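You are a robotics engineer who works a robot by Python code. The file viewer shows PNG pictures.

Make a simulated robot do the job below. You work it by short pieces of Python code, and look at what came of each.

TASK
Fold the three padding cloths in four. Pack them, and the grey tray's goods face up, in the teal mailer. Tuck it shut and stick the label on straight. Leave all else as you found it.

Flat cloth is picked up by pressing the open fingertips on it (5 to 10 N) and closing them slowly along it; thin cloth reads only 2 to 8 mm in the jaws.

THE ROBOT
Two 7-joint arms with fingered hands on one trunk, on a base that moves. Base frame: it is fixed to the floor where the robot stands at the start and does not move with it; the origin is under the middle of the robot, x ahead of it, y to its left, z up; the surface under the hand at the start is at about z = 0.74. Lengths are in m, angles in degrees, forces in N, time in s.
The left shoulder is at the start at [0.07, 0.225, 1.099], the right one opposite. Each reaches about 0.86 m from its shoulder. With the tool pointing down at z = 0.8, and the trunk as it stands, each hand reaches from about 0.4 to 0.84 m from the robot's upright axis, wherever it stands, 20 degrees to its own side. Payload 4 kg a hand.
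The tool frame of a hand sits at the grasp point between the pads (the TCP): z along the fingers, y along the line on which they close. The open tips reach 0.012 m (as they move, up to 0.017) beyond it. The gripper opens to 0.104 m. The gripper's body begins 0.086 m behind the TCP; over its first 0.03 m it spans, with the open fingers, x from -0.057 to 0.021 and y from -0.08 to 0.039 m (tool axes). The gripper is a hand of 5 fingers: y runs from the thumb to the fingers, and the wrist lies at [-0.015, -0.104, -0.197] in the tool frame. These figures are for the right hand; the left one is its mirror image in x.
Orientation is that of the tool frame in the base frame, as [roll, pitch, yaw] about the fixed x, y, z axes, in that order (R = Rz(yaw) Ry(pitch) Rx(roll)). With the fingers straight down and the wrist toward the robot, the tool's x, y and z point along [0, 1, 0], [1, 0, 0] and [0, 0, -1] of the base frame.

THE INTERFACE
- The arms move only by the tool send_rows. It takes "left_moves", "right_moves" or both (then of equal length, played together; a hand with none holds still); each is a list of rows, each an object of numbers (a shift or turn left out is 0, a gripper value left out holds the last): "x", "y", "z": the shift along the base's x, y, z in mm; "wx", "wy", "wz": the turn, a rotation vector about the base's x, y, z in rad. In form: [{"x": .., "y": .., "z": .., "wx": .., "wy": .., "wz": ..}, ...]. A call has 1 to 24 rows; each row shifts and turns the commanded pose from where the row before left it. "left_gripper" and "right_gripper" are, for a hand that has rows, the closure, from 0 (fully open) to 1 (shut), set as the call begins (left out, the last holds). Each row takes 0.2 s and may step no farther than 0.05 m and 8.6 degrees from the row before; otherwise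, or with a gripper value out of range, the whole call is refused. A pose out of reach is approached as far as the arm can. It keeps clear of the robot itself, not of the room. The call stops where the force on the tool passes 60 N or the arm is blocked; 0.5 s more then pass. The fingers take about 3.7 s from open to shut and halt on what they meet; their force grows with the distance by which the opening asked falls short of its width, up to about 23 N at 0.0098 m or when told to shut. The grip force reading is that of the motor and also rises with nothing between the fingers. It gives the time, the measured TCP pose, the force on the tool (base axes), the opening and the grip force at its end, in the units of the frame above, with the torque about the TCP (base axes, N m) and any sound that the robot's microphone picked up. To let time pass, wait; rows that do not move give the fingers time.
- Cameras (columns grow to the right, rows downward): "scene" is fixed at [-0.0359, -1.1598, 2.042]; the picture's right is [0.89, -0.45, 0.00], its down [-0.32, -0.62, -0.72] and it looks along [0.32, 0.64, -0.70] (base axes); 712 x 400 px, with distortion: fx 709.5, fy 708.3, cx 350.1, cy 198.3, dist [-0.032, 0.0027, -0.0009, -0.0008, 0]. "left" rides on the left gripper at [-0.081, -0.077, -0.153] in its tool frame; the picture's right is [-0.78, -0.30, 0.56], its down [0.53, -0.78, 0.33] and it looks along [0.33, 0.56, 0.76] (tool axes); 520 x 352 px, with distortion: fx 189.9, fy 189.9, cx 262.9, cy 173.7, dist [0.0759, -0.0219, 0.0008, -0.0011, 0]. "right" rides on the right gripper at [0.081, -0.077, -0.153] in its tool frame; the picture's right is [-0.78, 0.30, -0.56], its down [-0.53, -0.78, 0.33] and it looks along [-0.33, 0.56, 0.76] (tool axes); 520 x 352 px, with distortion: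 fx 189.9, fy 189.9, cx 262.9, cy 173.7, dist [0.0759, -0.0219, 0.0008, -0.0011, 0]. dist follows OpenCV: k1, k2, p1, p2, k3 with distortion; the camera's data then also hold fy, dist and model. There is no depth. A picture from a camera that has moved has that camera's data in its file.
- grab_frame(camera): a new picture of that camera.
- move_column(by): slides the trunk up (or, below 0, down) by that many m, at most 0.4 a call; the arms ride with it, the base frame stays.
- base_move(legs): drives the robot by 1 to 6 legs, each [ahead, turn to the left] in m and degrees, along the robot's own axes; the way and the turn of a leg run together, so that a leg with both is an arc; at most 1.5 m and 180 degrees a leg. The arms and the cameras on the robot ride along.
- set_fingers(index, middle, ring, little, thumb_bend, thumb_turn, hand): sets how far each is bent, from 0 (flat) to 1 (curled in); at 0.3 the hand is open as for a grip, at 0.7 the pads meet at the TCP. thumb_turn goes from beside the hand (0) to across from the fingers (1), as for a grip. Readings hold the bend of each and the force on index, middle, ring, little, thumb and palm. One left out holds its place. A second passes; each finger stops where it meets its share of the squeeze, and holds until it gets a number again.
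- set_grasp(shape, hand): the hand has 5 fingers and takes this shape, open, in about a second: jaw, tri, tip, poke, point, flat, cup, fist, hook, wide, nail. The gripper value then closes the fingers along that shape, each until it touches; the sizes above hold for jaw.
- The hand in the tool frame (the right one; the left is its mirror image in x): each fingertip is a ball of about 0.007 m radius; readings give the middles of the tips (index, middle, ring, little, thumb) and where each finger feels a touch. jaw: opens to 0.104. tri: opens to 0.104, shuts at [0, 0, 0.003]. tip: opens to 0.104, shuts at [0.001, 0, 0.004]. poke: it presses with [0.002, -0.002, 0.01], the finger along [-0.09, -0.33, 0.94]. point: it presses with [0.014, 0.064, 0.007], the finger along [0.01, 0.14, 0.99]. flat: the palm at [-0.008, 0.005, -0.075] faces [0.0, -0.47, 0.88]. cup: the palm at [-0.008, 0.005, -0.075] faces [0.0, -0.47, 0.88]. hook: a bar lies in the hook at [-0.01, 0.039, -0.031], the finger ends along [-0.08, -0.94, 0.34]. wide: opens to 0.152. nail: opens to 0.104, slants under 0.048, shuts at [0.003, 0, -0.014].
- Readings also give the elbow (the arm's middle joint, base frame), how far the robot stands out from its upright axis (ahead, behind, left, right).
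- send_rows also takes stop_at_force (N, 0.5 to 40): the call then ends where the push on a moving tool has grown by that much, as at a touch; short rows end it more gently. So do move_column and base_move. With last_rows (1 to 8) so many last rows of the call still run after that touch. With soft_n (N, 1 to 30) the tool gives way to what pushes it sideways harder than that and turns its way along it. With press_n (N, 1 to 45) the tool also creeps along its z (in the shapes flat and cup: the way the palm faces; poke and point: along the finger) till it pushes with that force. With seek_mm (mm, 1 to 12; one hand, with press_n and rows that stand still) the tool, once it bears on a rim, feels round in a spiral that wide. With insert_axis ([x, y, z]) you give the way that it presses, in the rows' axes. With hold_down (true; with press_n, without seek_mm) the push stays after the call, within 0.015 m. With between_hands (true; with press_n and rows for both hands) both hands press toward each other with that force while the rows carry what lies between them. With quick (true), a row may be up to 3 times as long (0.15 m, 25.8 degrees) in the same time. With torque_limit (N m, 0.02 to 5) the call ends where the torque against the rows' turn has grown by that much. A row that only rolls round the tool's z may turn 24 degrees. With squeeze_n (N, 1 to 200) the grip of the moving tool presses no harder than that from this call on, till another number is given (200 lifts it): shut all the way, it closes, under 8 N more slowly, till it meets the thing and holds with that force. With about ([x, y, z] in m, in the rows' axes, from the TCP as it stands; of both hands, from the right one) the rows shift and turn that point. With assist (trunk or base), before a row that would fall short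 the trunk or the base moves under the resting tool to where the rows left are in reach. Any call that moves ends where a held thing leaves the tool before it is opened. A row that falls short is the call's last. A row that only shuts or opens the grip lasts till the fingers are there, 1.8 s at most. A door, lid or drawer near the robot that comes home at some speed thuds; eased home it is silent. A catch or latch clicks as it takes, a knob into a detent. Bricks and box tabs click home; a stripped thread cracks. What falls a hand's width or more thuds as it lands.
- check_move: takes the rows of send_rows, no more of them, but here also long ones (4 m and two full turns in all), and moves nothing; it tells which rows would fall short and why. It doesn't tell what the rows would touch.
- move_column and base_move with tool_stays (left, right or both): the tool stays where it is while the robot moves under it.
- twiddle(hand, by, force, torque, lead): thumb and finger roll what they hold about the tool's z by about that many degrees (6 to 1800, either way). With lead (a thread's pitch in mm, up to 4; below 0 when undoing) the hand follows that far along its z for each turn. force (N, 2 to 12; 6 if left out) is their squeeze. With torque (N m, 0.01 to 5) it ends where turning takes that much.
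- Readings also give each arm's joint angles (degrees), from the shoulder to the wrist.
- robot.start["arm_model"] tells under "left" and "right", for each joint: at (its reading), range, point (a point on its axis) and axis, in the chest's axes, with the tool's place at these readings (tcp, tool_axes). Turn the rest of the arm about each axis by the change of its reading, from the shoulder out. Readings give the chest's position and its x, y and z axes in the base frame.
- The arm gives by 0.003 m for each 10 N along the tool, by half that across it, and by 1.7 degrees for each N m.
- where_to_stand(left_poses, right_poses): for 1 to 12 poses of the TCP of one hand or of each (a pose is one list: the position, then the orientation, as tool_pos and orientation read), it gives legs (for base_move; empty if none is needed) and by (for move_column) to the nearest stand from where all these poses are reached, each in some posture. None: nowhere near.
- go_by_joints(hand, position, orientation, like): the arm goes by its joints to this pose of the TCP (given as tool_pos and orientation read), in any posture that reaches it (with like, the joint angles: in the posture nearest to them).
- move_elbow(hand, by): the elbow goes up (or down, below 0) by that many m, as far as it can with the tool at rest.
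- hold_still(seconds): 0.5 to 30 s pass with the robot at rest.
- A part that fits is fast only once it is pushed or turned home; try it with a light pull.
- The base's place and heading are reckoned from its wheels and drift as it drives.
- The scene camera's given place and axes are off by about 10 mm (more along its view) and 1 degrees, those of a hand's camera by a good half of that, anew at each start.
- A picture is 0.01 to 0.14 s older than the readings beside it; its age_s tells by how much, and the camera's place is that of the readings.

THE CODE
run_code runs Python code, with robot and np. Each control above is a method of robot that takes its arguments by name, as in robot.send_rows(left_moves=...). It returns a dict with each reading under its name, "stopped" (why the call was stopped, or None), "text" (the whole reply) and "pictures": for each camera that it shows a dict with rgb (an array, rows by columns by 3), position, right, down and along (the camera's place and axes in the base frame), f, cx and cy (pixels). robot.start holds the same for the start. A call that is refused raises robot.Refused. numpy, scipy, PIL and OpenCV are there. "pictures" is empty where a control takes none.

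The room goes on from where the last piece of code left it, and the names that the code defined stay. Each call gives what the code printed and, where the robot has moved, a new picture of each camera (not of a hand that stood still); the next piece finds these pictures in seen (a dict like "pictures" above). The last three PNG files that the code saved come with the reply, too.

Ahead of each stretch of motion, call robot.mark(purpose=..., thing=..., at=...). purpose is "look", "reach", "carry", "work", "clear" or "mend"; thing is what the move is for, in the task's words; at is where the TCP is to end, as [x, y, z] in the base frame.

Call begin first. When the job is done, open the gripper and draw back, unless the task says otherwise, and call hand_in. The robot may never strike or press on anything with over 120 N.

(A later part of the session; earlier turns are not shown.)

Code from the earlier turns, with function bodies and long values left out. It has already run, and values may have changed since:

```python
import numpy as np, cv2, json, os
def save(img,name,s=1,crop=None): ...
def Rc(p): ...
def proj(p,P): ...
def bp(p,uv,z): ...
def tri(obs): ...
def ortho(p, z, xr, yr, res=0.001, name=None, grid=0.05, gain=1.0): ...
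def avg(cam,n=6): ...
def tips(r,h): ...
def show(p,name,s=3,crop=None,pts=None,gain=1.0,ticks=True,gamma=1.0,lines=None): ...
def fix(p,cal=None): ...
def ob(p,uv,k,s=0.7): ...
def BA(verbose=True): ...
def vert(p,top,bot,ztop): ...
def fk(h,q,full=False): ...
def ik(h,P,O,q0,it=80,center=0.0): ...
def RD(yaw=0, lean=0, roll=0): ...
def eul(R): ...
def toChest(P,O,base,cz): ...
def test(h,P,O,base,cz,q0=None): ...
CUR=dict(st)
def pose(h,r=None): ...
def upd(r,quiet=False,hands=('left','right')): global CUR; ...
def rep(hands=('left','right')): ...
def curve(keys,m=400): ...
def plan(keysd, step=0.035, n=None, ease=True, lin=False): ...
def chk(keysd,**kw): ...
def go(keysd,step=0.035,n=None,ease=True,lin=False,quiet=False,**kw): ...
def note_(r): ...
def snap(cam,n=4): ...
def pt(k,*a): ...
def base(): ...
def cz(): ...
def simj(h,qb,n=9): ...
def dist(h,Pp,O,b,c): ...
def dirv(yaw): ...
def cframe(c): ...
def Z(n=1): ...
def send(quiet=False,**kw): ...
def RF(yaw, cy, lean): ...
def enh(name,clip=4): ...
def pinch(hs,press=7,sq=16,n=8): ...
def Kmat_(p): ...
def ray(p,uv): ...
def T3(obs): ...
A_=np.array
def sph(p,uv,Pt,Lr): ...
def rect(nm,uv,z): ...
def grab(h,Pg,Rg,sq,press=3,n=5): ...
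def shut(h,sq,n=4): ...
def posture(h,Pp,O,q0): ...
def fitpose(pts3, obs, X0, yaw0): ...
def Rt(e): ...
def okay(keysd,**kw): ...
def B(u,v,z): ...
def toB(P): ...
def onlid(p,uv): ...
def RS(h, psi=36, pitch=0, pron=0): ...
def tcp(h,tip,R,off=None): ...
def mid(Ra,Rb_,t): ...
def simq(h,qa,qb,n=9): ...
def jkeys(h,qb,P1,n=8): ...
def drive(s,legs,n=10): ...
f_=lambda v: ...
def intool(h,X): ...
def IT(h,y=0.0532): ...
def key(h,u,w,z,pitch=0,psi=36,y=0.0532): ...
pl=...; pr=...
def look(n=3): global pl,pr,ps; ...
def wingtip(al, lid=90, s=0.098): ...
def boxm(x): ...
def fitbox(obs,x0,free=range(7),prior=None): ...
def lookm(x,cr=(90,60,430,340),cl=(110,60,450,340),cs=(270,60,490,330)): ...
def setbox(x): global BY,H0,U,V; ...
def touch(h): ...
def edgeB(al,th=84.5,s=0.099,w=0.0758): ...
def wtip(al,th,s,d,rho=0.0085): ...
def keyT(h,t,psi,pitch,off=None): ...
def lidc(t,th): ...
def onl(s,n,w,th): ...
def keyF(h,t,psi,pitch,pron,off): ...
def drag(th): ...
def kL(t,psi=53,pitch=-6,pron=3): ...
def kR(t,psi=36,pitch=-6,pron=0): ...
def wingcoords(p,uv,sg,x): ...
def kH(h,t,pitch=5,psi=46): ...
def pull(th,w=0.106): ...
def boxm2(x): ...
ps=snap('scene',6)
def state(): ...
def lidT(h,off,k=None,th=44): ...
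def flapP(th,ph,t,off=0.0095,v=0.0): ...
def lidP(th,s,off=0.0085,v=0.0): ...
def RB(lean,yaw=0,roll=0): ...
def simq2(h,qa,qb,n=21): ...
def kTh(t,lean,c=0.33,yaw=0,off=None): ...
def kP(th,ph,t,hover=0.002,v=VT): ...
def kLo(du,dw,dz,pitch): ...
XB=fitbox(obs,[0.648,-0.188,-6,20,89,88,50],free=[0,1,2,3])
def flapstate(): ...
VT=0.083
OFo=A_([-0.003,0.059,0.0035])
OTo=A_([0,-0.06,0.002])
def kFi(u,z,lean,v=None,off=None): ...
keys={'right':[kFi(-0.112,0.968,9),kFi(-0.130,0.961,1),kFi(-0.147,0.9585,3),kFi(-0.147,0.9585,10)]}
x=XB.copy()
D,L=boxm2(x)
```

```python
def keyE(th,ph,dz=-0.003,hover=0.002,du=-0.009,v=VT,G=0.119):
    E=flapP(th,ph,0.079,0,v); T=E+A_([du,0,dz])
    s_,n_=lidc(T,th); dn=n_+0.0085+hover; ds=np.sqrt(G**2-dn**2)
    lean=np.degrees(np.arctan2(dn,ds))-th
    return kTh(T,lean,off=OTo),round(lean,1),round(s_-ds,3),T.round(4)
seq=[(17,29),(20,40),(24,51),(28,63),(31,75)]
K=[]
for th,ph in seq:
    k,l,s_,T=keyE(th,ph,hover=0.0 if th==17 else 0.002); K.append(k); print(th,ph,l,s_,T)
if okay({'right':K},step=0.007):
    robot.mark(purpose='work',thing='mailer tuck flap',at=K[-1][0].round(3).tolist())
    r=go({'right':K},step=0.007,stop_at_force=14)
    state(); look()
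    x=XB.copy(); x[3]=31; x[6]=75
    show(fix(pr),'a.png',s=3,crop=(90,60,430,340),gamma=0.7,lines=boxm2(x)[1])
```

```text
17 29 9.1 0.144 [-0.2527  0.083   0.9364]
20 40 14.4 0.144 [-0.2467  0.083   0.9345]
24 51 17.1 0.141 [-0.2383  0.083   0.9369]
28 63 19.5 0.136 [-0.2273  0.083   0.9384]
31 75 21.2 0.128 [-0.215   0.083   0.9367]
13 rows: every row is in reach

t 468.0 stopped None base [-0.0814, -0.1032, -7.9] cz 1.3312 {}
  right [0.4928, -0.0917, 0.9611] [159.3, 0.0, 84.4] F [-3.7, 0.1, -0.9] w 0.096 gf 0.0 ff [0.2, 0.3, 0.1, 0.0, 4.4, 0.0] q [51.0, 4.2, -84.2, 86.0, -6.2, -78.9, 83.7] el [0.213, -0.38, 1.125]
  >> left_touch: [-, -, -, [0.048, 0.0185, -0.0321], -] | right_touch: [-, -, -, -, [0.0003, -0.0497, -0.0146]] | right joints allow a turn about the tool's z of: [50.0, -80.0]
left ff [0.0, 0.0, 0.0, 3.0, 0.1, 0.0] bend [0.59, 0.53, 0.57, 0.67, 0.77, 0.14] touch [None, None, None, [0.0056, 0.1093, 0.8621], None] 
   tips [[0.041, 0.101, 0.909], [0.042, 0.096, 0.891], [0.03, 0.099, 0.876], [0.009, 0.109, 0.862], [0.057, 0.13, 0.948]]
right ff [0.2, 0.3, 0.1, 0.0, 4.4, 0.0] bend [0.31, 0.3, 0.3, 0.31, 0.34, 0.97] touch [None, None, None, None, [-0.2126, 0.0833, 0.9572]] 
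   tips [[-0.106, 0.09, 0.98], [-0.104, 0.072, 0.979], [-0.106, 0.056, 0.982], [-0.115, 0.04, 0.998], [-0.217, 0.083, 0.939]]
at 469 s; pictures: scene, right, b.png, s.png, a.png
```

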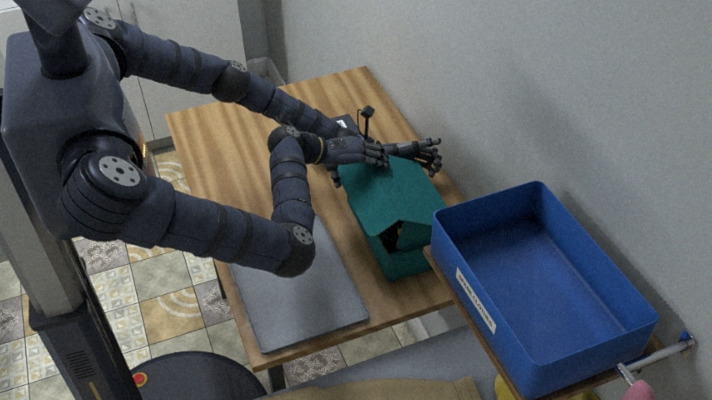

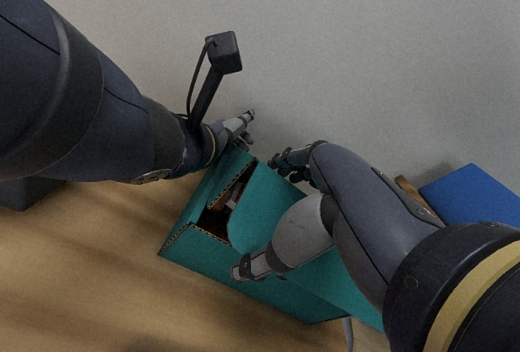

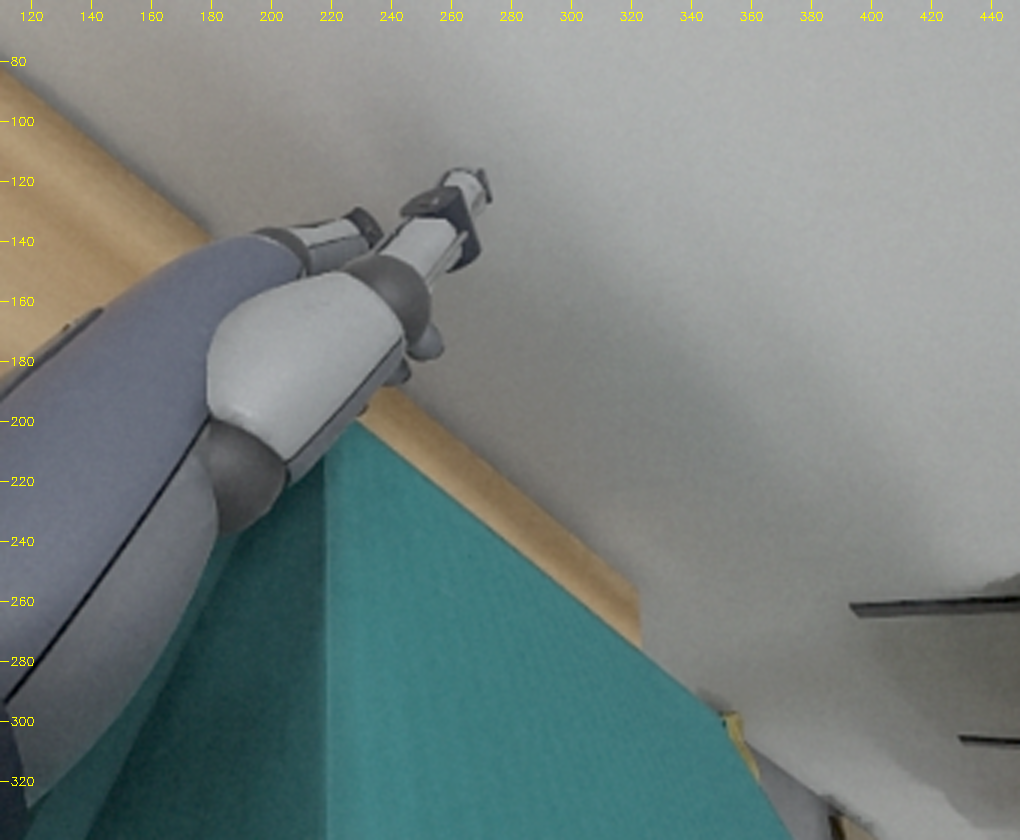

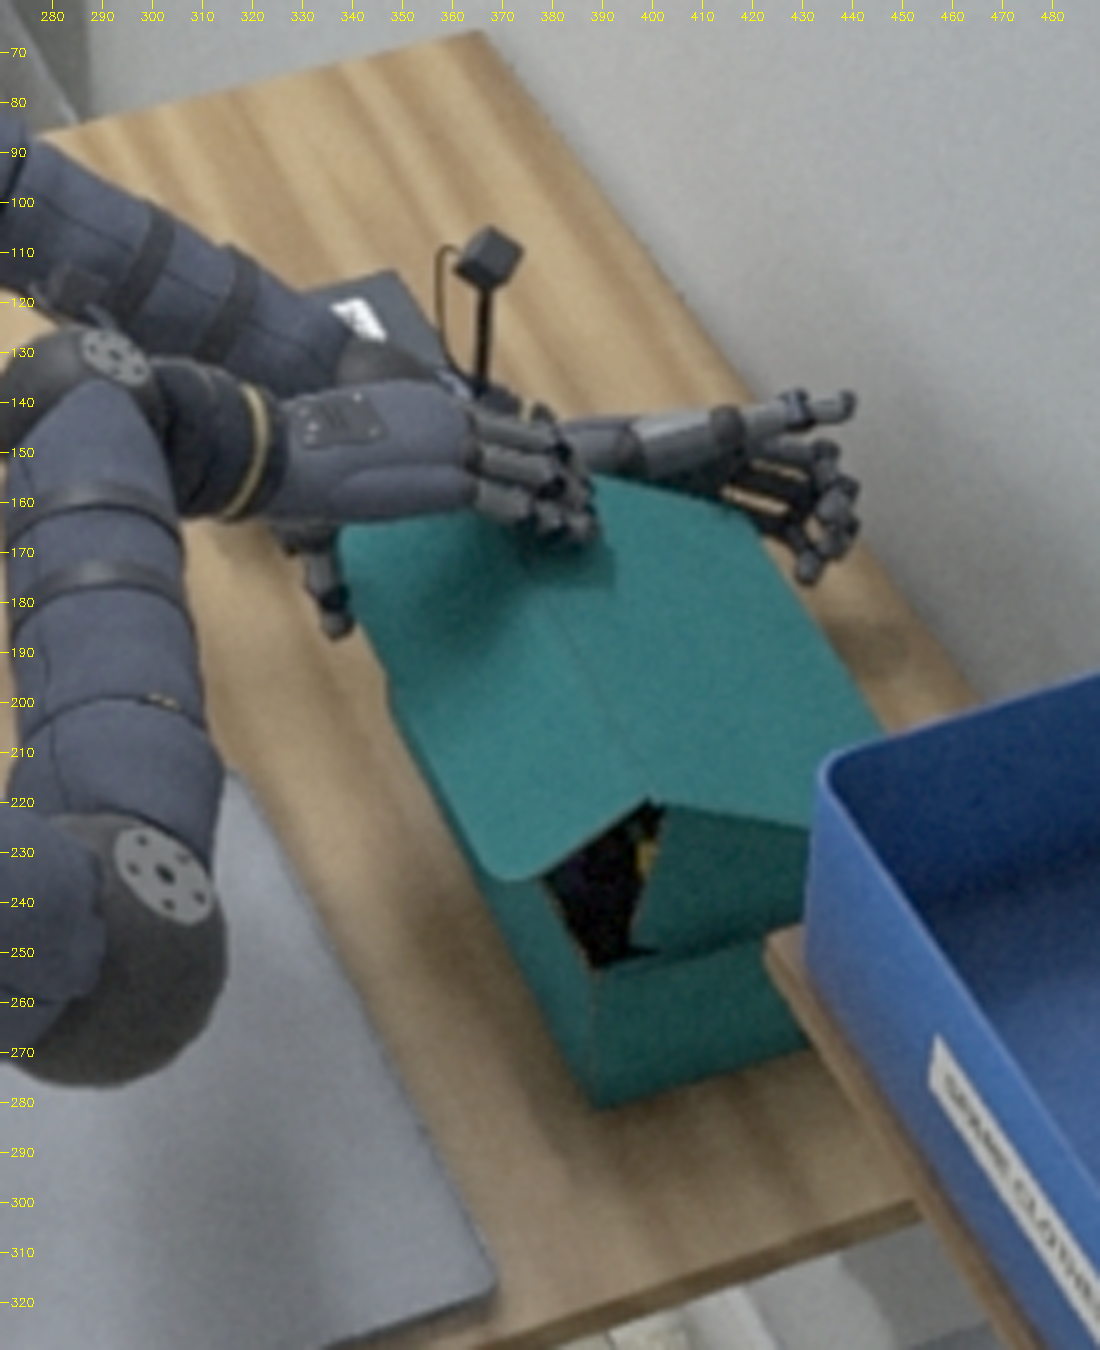

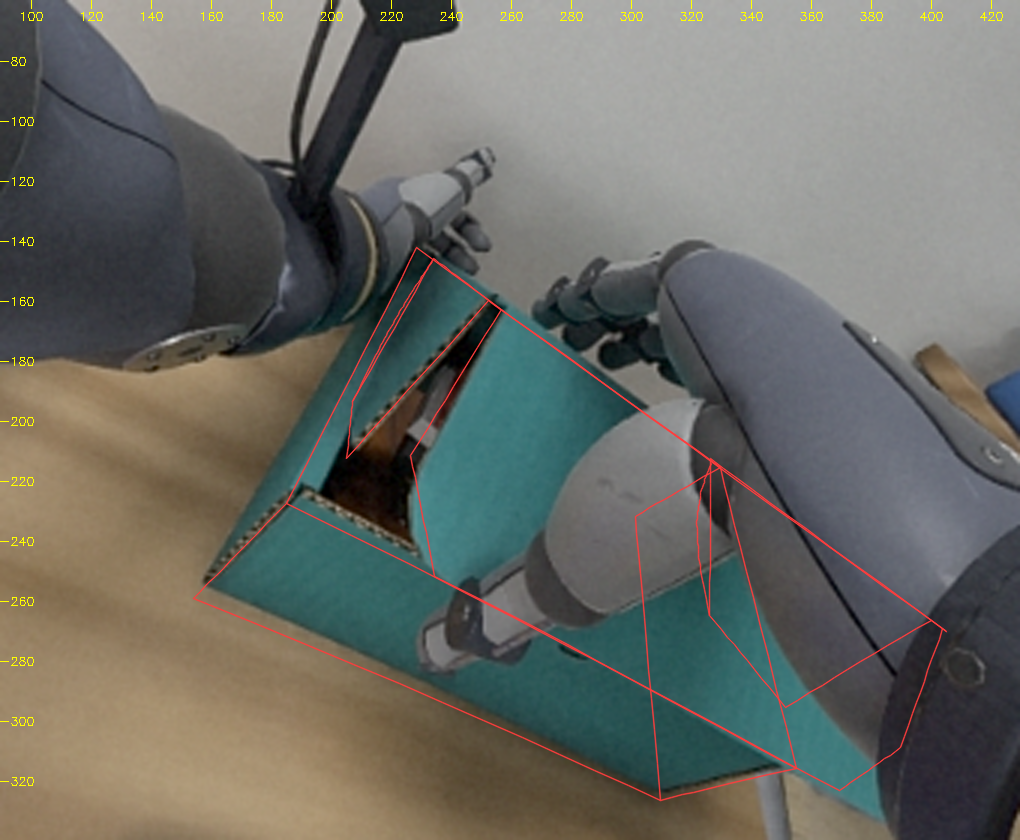

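```python
show(fix(pr),'a.png',s=6,crop=(145,130,315,290),gamma=0.7)
show(fix(pr),'b.png',s=6,crop=(250,220,420,352),gamma=0.7)
obs=[(pr,'FL',(189.5,222.3)),(pr,'FLb',(157.3,254.5)),(pr,'FRb',(309.7,324.5)),(pr,'Lc',(254.7,157.3))]
x=fitbox(obs,[XB[0],XB[1],XB[2],31,89,88,62],free=[0,1,2,3])
print(toB([x[0],x[1],0.905]))
show(fix(pr),'s.png',s=3,crop=(90,60,430,352),gamma=0.7,lines=boxm2(x)[1])
```

```text
fit [ 0.6486 -0.1946] [-6.7 30.9 89.  88.  62. ] res [-1.2 -0.2  0.2 -0.5  0.1 -0.2  0.9  0.6]
[[ 0.0046 -0.0032  0.905 ]]
at 469 s; pictures: a.png, b.png, s.png
```

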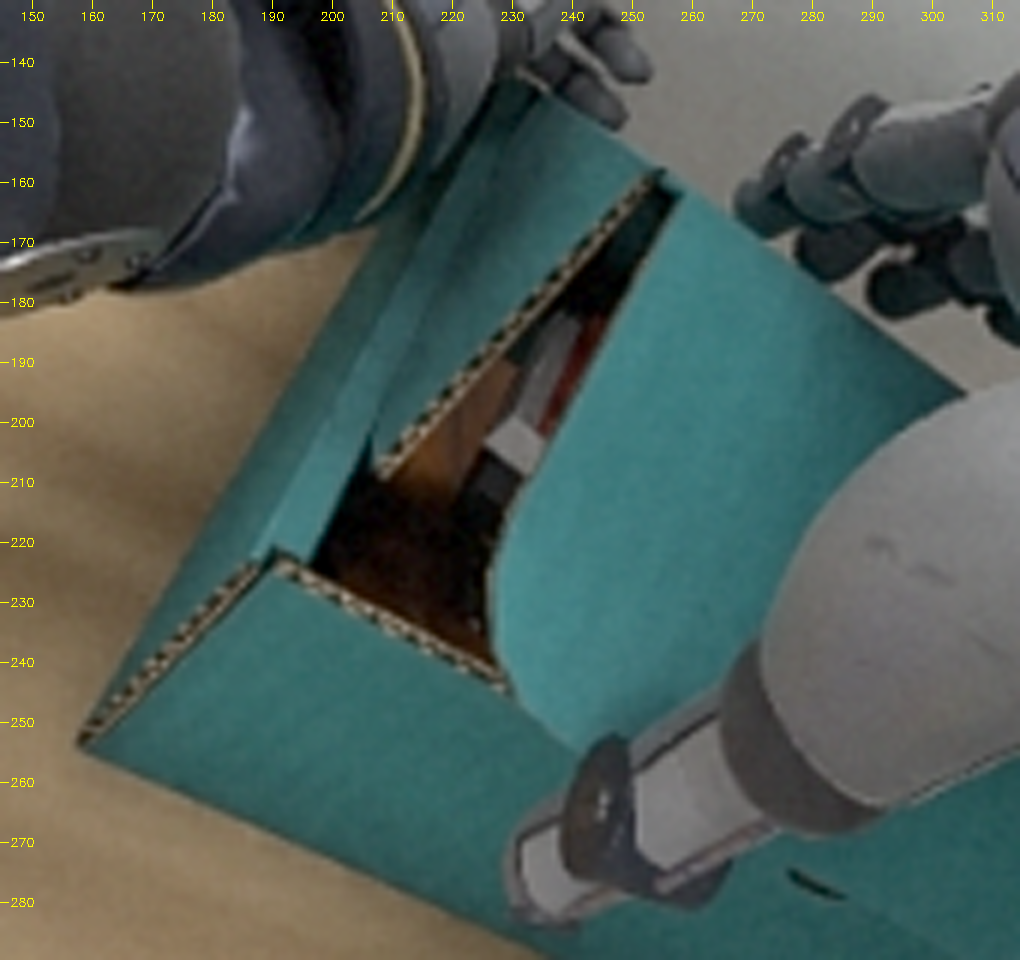

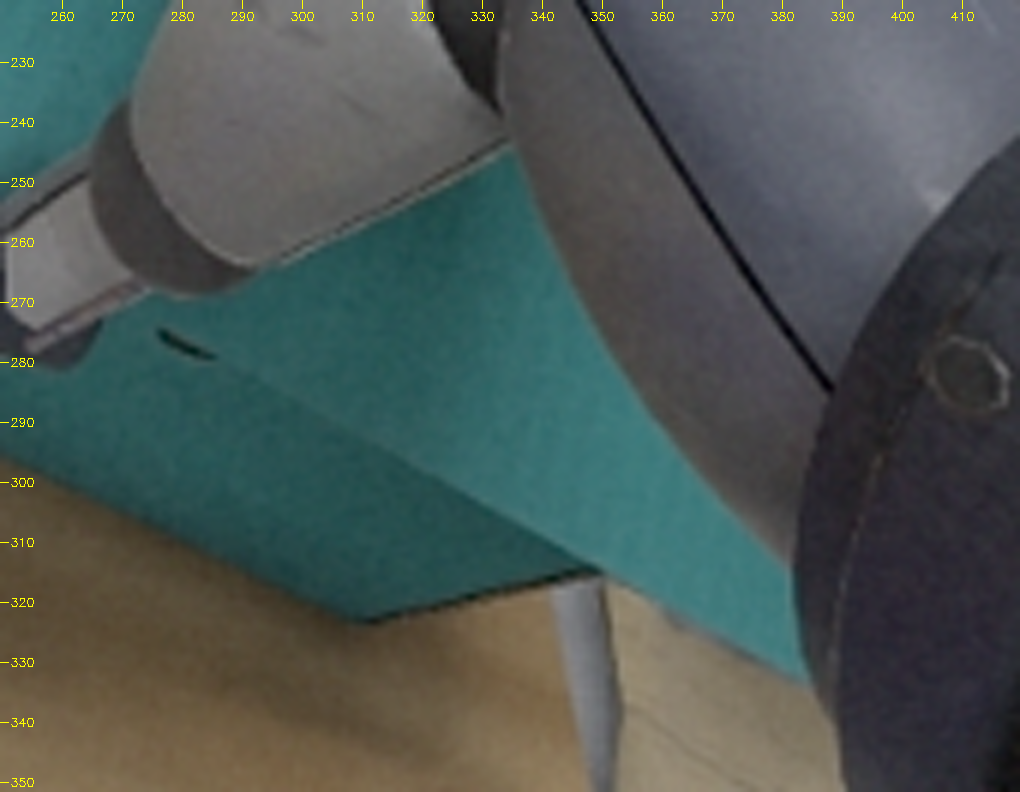

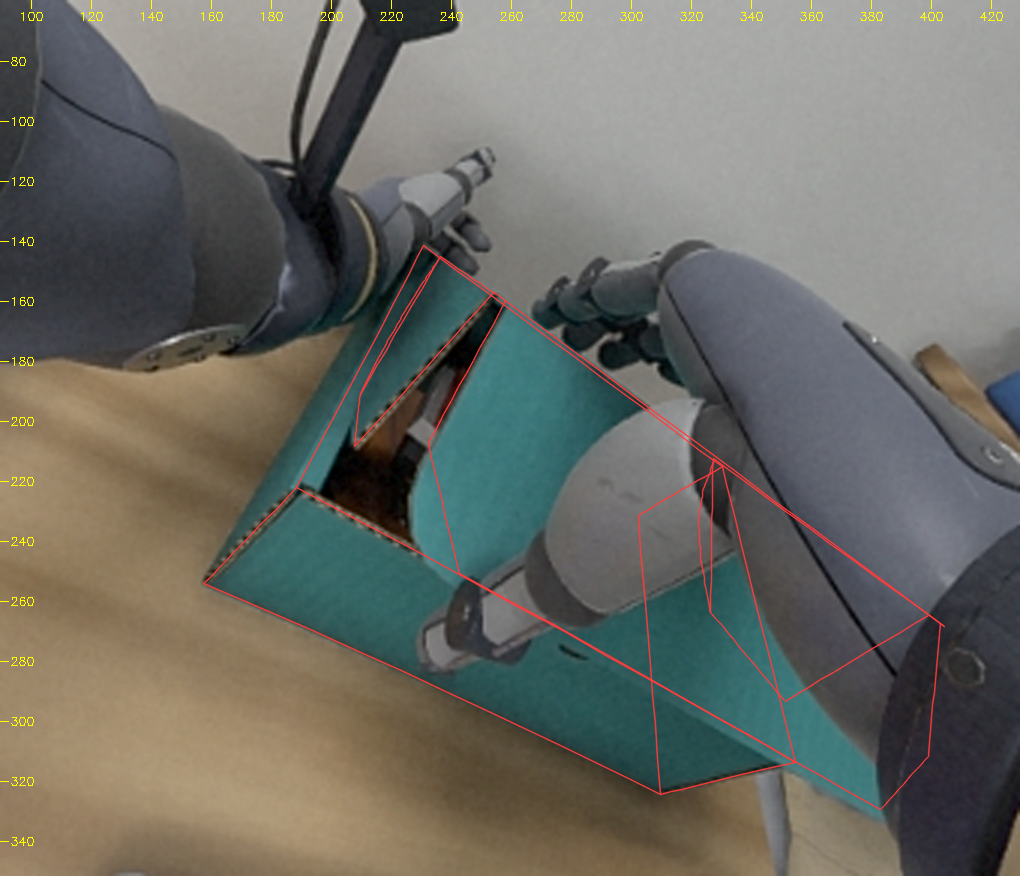

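```python
XB=x.copy(); setbox(XB); state()
P,R=pose('right'); p=fix(pr)
def ray(p,uv):
    K=A_([[p['f'],0,p['cx']],[0,p.get('fy',p['f']),p['cy']],[0,0,1]])
    n=cv2.undistortPoints(A_([[uv]],float),K,A_(p['dist'],float))[0,0]
    d=A_(p['along'])+n[0]*A_(p['right'])+n[1]*A_(p['down']); return d/np.linalg.norm(d)
c=R.T@(A_(p['position'])-P)
for nm,uv,w in(('ball',(236.5,276),15),('IP',(248,264),22),('mid',(258,261),23),('MCP',(279,252),36),('then',(298,228),58),('base',(325,215),50)):
    d=R.T@ray(p,uv)
    for x0 in(0,0.005):
        t=(x0-c[0])/d[0]; q=c+t*d; print(nm,q.round(3),'rad',round(w/2/p['f']*t*(ray(p,uv)@A_(p['along']))**1.5,4),end=' | ')
    print()
show(fix(ps),'s.png',s=10,crop=(310,125,410,205),gamma=0.6,pts=[P+R@A_(q) for q in([0,-0.06,0.002],[0,-0.05,-0.03],[0,-0.04,-0.06],[0,-0.03,-0.06],[0,0,0])])
```

```text
left ff [0.0, 0.0, 0.0, 3.0, 0.1, 0.0] bend [0.59, 0.53, 0.57, 0.67, 0.77, 0.14] touch [None, None, None, [-0.0006, 0.1125, 0.8621], None] 
   tips [[0.035, 0.105, 0.909], [0.036, 0.1, 0.891], [0.024, 0.102, 0.876], [0.003, 0.112, 0.862], [0.051, 0.134, 0.948]]
right ff [0.2, 0.3, 0.1, 0.0, 4.4, 0.0] bend [0.31, 0.3, 0.3, 0.31, 0.34, 0.97] touch [None, None, None, None, [-0.2184, 0.0833, 0.9572]] 
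   tips [[-0.112, 0.091, 0.98], [-0.11, 0.074, 0.979], [-0.111, 0.058, 0.982], [-0.12, 0.041, 0.998], [-0.223, 0.083, 0.939]]
ball [ 0.    -0.061  0.005] rad 0.006 | ball [ 0.005 -0.062 -0.005] rad 0.0056 | 
IP [ 0.    -0.052 -0.007] rad 0.0087 | IP [ 0.005 -0.053 -0.016] rad 0.0082 | 
mid [ 0.    -0.049 -0.021] rad 0.0086 | mid [ 0.005 -0.051 -0.029] rad 0.0081 | 
MCP [ 0.    -0.043 -0.044] rad 0.0122 | MCP [ 0.005 -0.045 -0.051] rad 0.0115 | 
then [-0.    -0.027 -0.059] rad 0.0196 | then [ 0.005 -0.03  -0.065] rad 0.0185 | 
base [ 0.    -0.021 -0.081] rad 0.0151 | base [ 0.005 -0.024 -0.086] rad 0.0142 |
at 469 s; pictures: s.png
```

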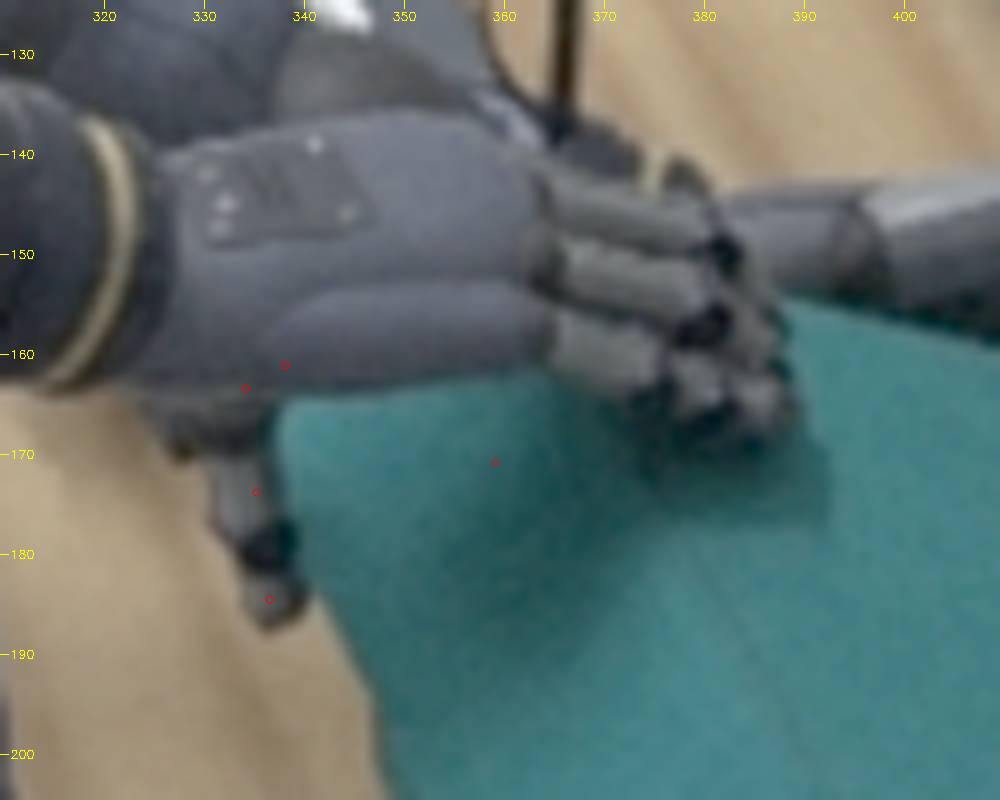

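```python
def ray(p,uv):
    uv=np.atleast_2d(A_(uv,float))
    K=A_([[p['f'],0,p['cx']],[0,p.get('fy',p['f']),p['cy']],[0,0,1]])
    n=cv2.undistortPoints(uv.reshape(-1,1,2),K,A_(p['dist'],float)).reshape(-1,2)
    d=A_(p['along'])[None]+n[:,:1]*A_(p['right'])[None]+n[:,1:]*A_(p['down'])[None]
    return d/np.linalg.norm(d,axis=1,keepdims=True)
q=bp(fix(pr),[(190,222)],0.904); print(toB(q),proj(fix(pr),q))
K=[]
for th,ph,dz,du in((33,76,-0.014,-0.005),(34.5,87,-0.008,-0.006),(35,96,-0.002,-0.007)):
    k,l,s_,T=keyE(th,ph,dz=dz,du=du,hover=0.0,v=0.085); K.append(k); print(th,ph,l,s_,T)
if okay({'right':K},step=0.006):
    robot.mark(purpose='work',thing='mailer tuck flap',at=K[-1][0].round(3).tolist())
    r=go({'right':K},step=0.006,stop_at_force=14)
    state(); look()
    x=XB.copy(); x[3]=35; x[6]=96
    show(fix(pr),'a.png',s=3,crop=(90,60,430,352),gamma=0.7,lines=boxm2(x)[1])
```

```text
[[-0.178   0.1321  0.904 ]] [[189.97053741 221.97498144]]
33 76 23.8 0.125 [-0.2087  0.085   0.9319]
34.5 87 20.4 0.11 [-0.1975  0.085   0.9329]
35 96 16.2 0.096 [-0.1878  0.085   0.9337]
11 rows: every row is in reach

t 473.8 stopped None base [-0.0814, -0.1032, -7.9] cz 1.3308 {}
  right [0.5307, -0.0953, 0.9575] [161.3, -0.2, 83.6] F [-6.3, -1.1, 10.1] w 0.0928 gf 0.1 ff [10.7, 0.8, 0.1, 0.0, 8.1, 0.0] q [53.7, 1.6, -82.5, 76.8, -1.5, -73.4, 81.9] el [0.225, -0.366, 1.137]
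  >> left_touch: [-, -, -, [0.049, 0.0182, -0.032], -] | right_touch: [[0.0058, 0.053, 0.0048], [-0.0116, 0.0543, 0.0075], -, -, [0.0009, -0.0522, -0.0143]] | right joints allow a turn about the tool's z of: [40.0, -70.0]
left ff [0.0, 0.1, 0.0, 10.4, 0.0, 0.0] bend [0.59, 0.53, 0.57, 0.67, 0.77, 0.14] touch [None, None, None, [0.0005, 0.1119, 0.8628], None] 
   tips [[0.036, 0.104, 0.911], [0.037, 0.099, 0.893], [0.025, 0.102, 0.878], [0.004, 0.111, 0.863], [0.052, 0.134, 0.95]]
right ff [10.7, 0.8, 0.1, 0.0, 8.1, 0.0] bend [0.32, 0.3, 0.3, 0.31, 0.38, 0.98] touch [[-0.077, 0.0909, 0.97], [-0.0748, 0.0735, 0.9678], None, None, [-0.1827, 0.0855, 0.9543]] 
   tips [[-0.074, 0.092, 0.972], [-0.071, 0.075, 0.973], [-0.073, 0.058, 0.976], [-0.081, 0.042, 0.993], [-0.184, 0.085, 0.938]]
at 475 s; pictures: scene, right, b.png, s.png, a.png
```

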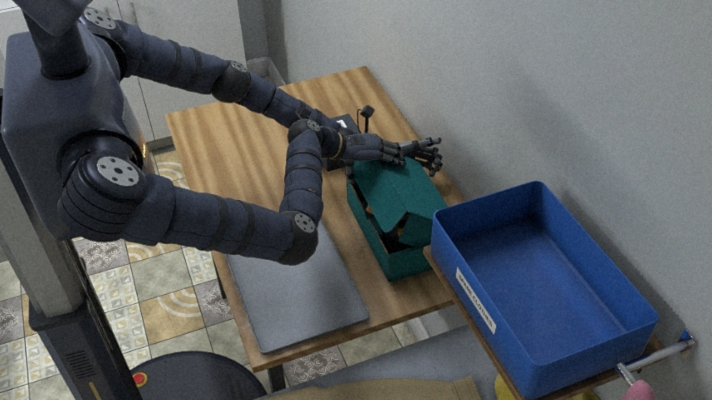

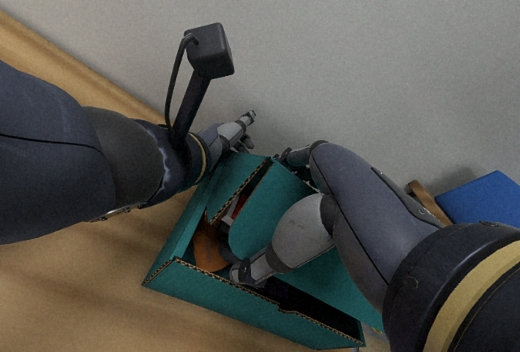

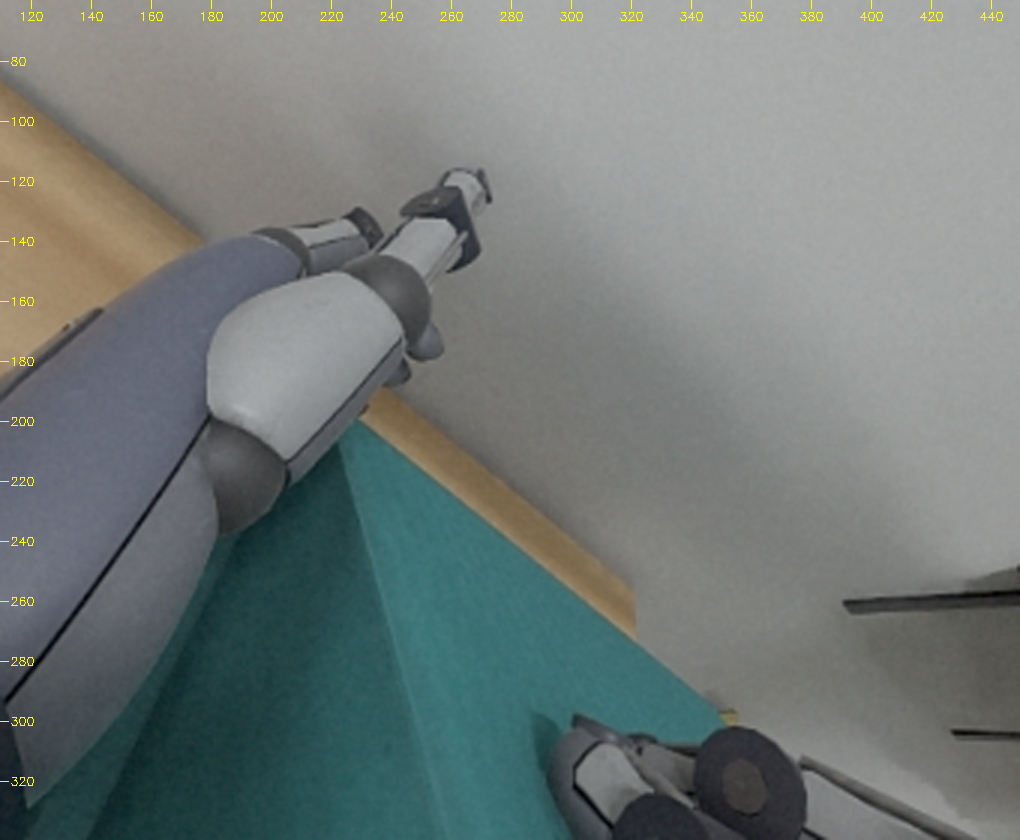

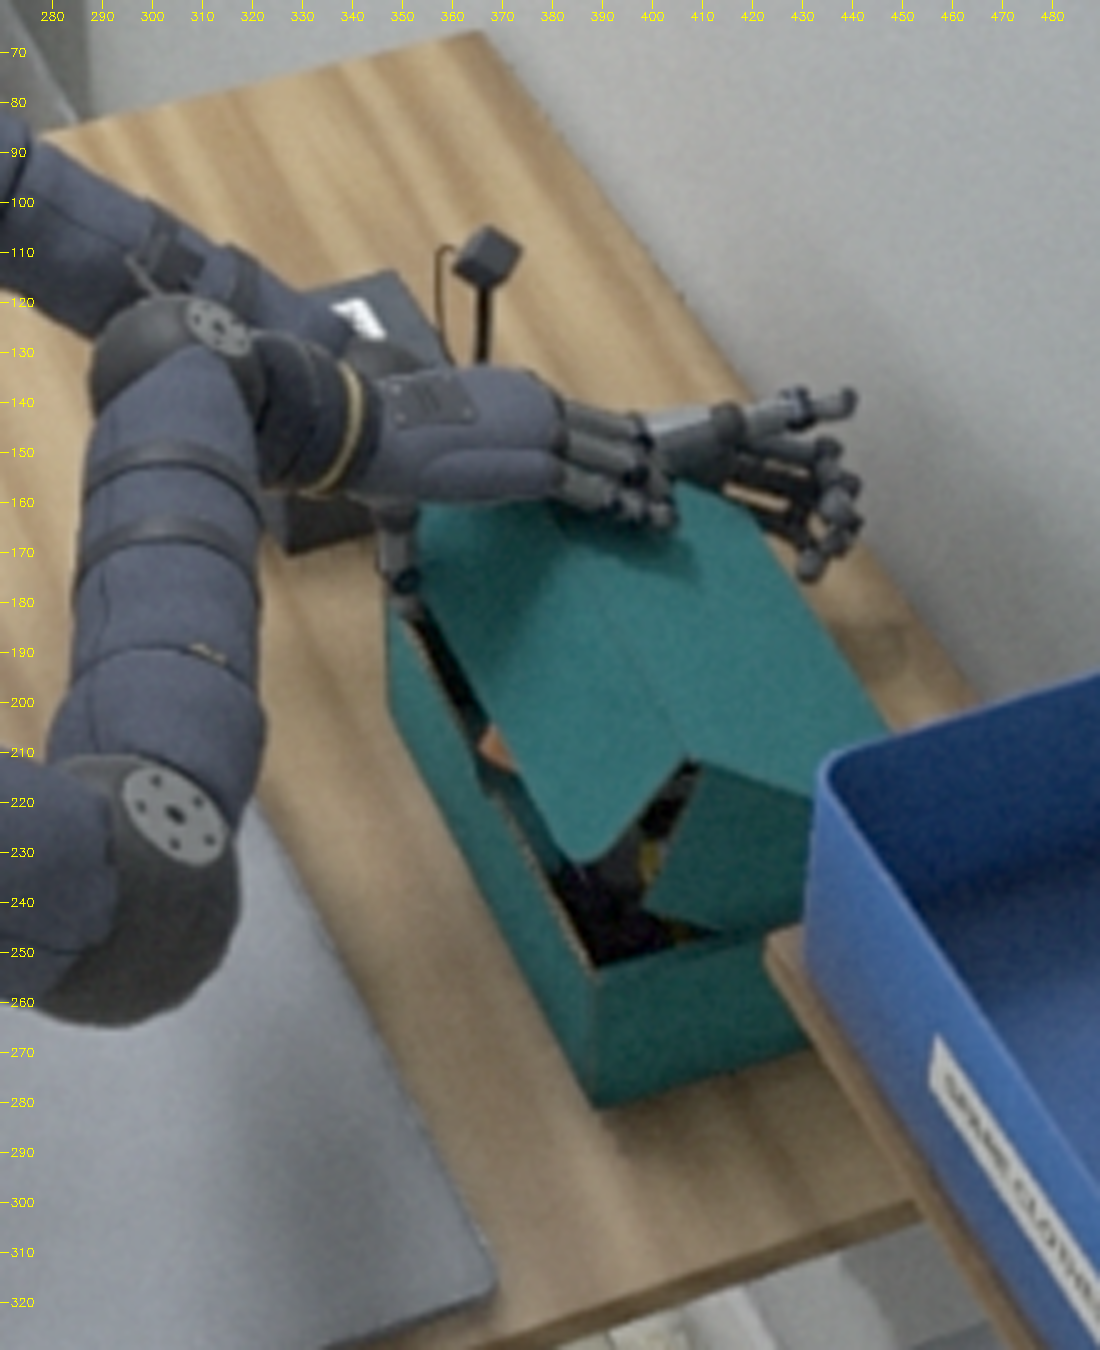

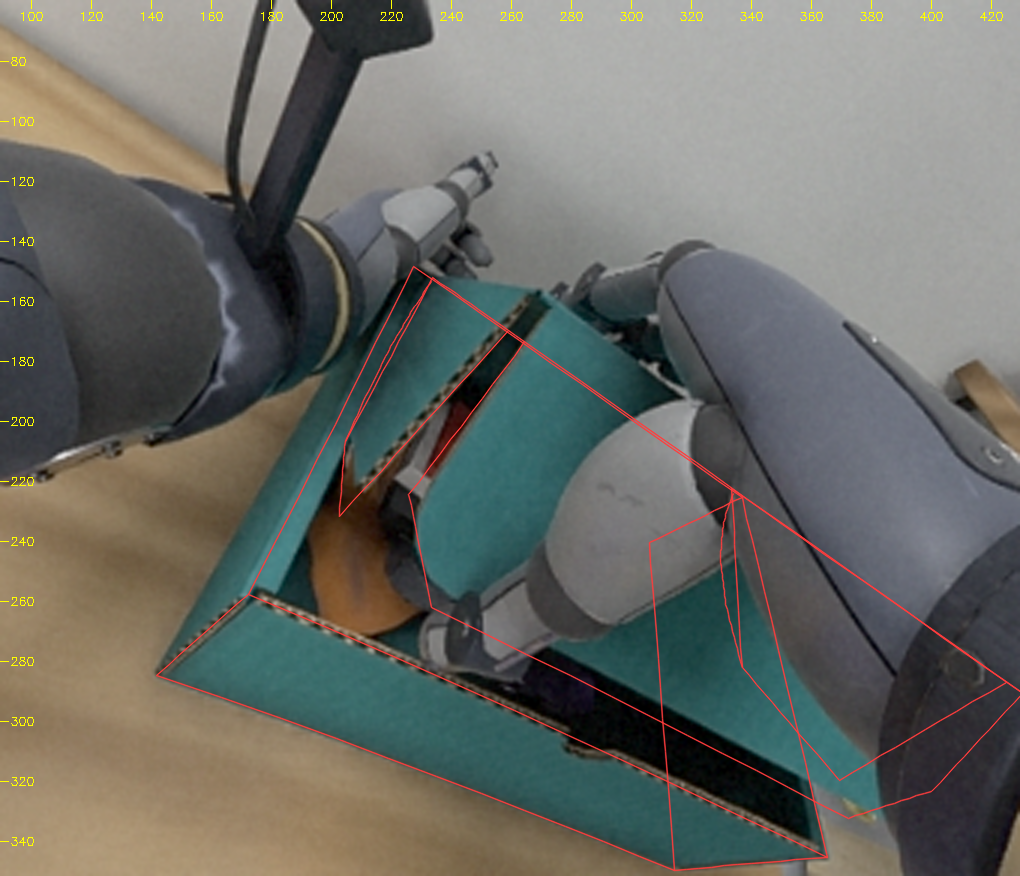

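```python
OG=A_([0.0005,-0.0500,-0.0145])
def keyG(th,ph,L,v=0.0855):
    E=flapP(th,ph,0.079,0.001,v); k=kTh(E,L,off=OG)
    f=toB(k[0]+k[1]@OFo)[0]; b=toB(k[0]+k[1]@OTo)[0]; cr=k[1].T@(B(*onl(0.174,0,v,th))-k[0])
    cam=k[0]+k[1]@A_([0.081,-0.077,-0.153])
    Pl,Rl=pose('left'); wl=Pl+Rl@A_([0.015,-0.104,-0.197]); el=A_(CUR['left_elbow']); t=np.clip((cam-wl)@(el-wl)/((el-wl)@(el-wl)),0,1)
    print(th,ph,L,'edge',E.round(3),'ball',b.round(3),'hover',round(-lidc(f,th)[1]-0.0085,4),'crease tool',cr.round(3),'palm',round((cr-[-0.008,0.005,-0.075])@A_([0,-0.47,0.88]),4),'cam-forearm',round(np.linalg.norm(cam-(wl+t*(el-wl))),3))
    return k
K=[keyG(39.5,97,22.5),keyG(39,106,27),keyG(38,117,34)]
if okay({'right':K},step=0.006):
    robot.mark(purpose='work',thing='mailer tuck flap',at=K[-1][0].round(3).tolist())
    r=go({'right':K},step=0.006,stop_at_force=14)
    state(); look()
    x=XB.copy(); x[3]=38; x[6]=117
    show(fix(pr),'a.png',s=3,crop=(90,60,430,352),gamma=0.7,lines=boxm2(x)[1])
```

```text
39.5 97 22.5 edge [-0.178  0.086  0.95 ] ball [-0.18   0.085  0.93 ] hover 0.0008 crease tool [ 0.001  0.015 -0.059] palm 0.0093 cam-forearm 0.089
39 106 27 edge [-0.167  0.086  0.942] ball [-0.168  0.085  0.923] hover 0.0075 crease tool [ 0.001  0.011 -0.065] palm 0.0063 cam-forearm 0.083
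38 117 34 edge [-0.153  0.086  0.935] ball [-0.152  0.085  0.916] hover 0.0188 crease tool [ 0.001  0.007 -0.07 ] palm 0.004 cam-forearm 0.076
15 rows: every row is in reach

t 480.5 stopped None base [-0.0814, -0.1032, -7.9] cz 1.3307 {}
  right [0.554, -0.0986, 0.9445] [148.4, 0.3, 82.8] F [-3.5, 0.9, 0.5] w 0.0928 gf 0.1 ff [0.1, 0.0, 0.1, 0.0, 2.4, 0.0] q [51.0, -0.1, -87.0, 70.1, -18.7, -69.3, 92.7] el [0.215, -0.355, 1.124]
  >> left_touch: [-, -, -, [0.0508, 0.0157, -0.032], -] | right_touch: [-, -, -, -, [0.0015, -0.0479, -0.017]] | right joints allow a turn about the tool's z of: [30.0, -100.0]
left ff [0.0, 0.0, 0.0, 3.4, 0.0, 0.1] bend [0.59, 0.53, 0.57, 0.68, 0.77, 0.14] touch [None, None, None, [-0.0023, 0.1115, 0.8616], None] 
   tips [[0.036, 0.105, 0.911], [0.038, 0.1, 0.892], [0.025, 0.103, 0.877], [0.002, 0.112, 0.861], [0.052, 0.134, 0.949]]
right ff [0.1, 0.0, 0.1, 0.0, 2.4, 0.0] bend [0.31, 0.3, 0.3, 0.31, 0.38, 0.97] touch [None, None, None, None, [-0.1548, 0.0862, 0.9339]] 
   tips [[-0.054, 0.09, 0.972], [-0.053, 0.072, 0.972], [-0.055, 0.057, 0.975], [-0.068, 0.041, 0.99], [-0.152, 0.085, 0.913]]
at 482 s; pictures: scene, right, b.png, s.png, a.png
```

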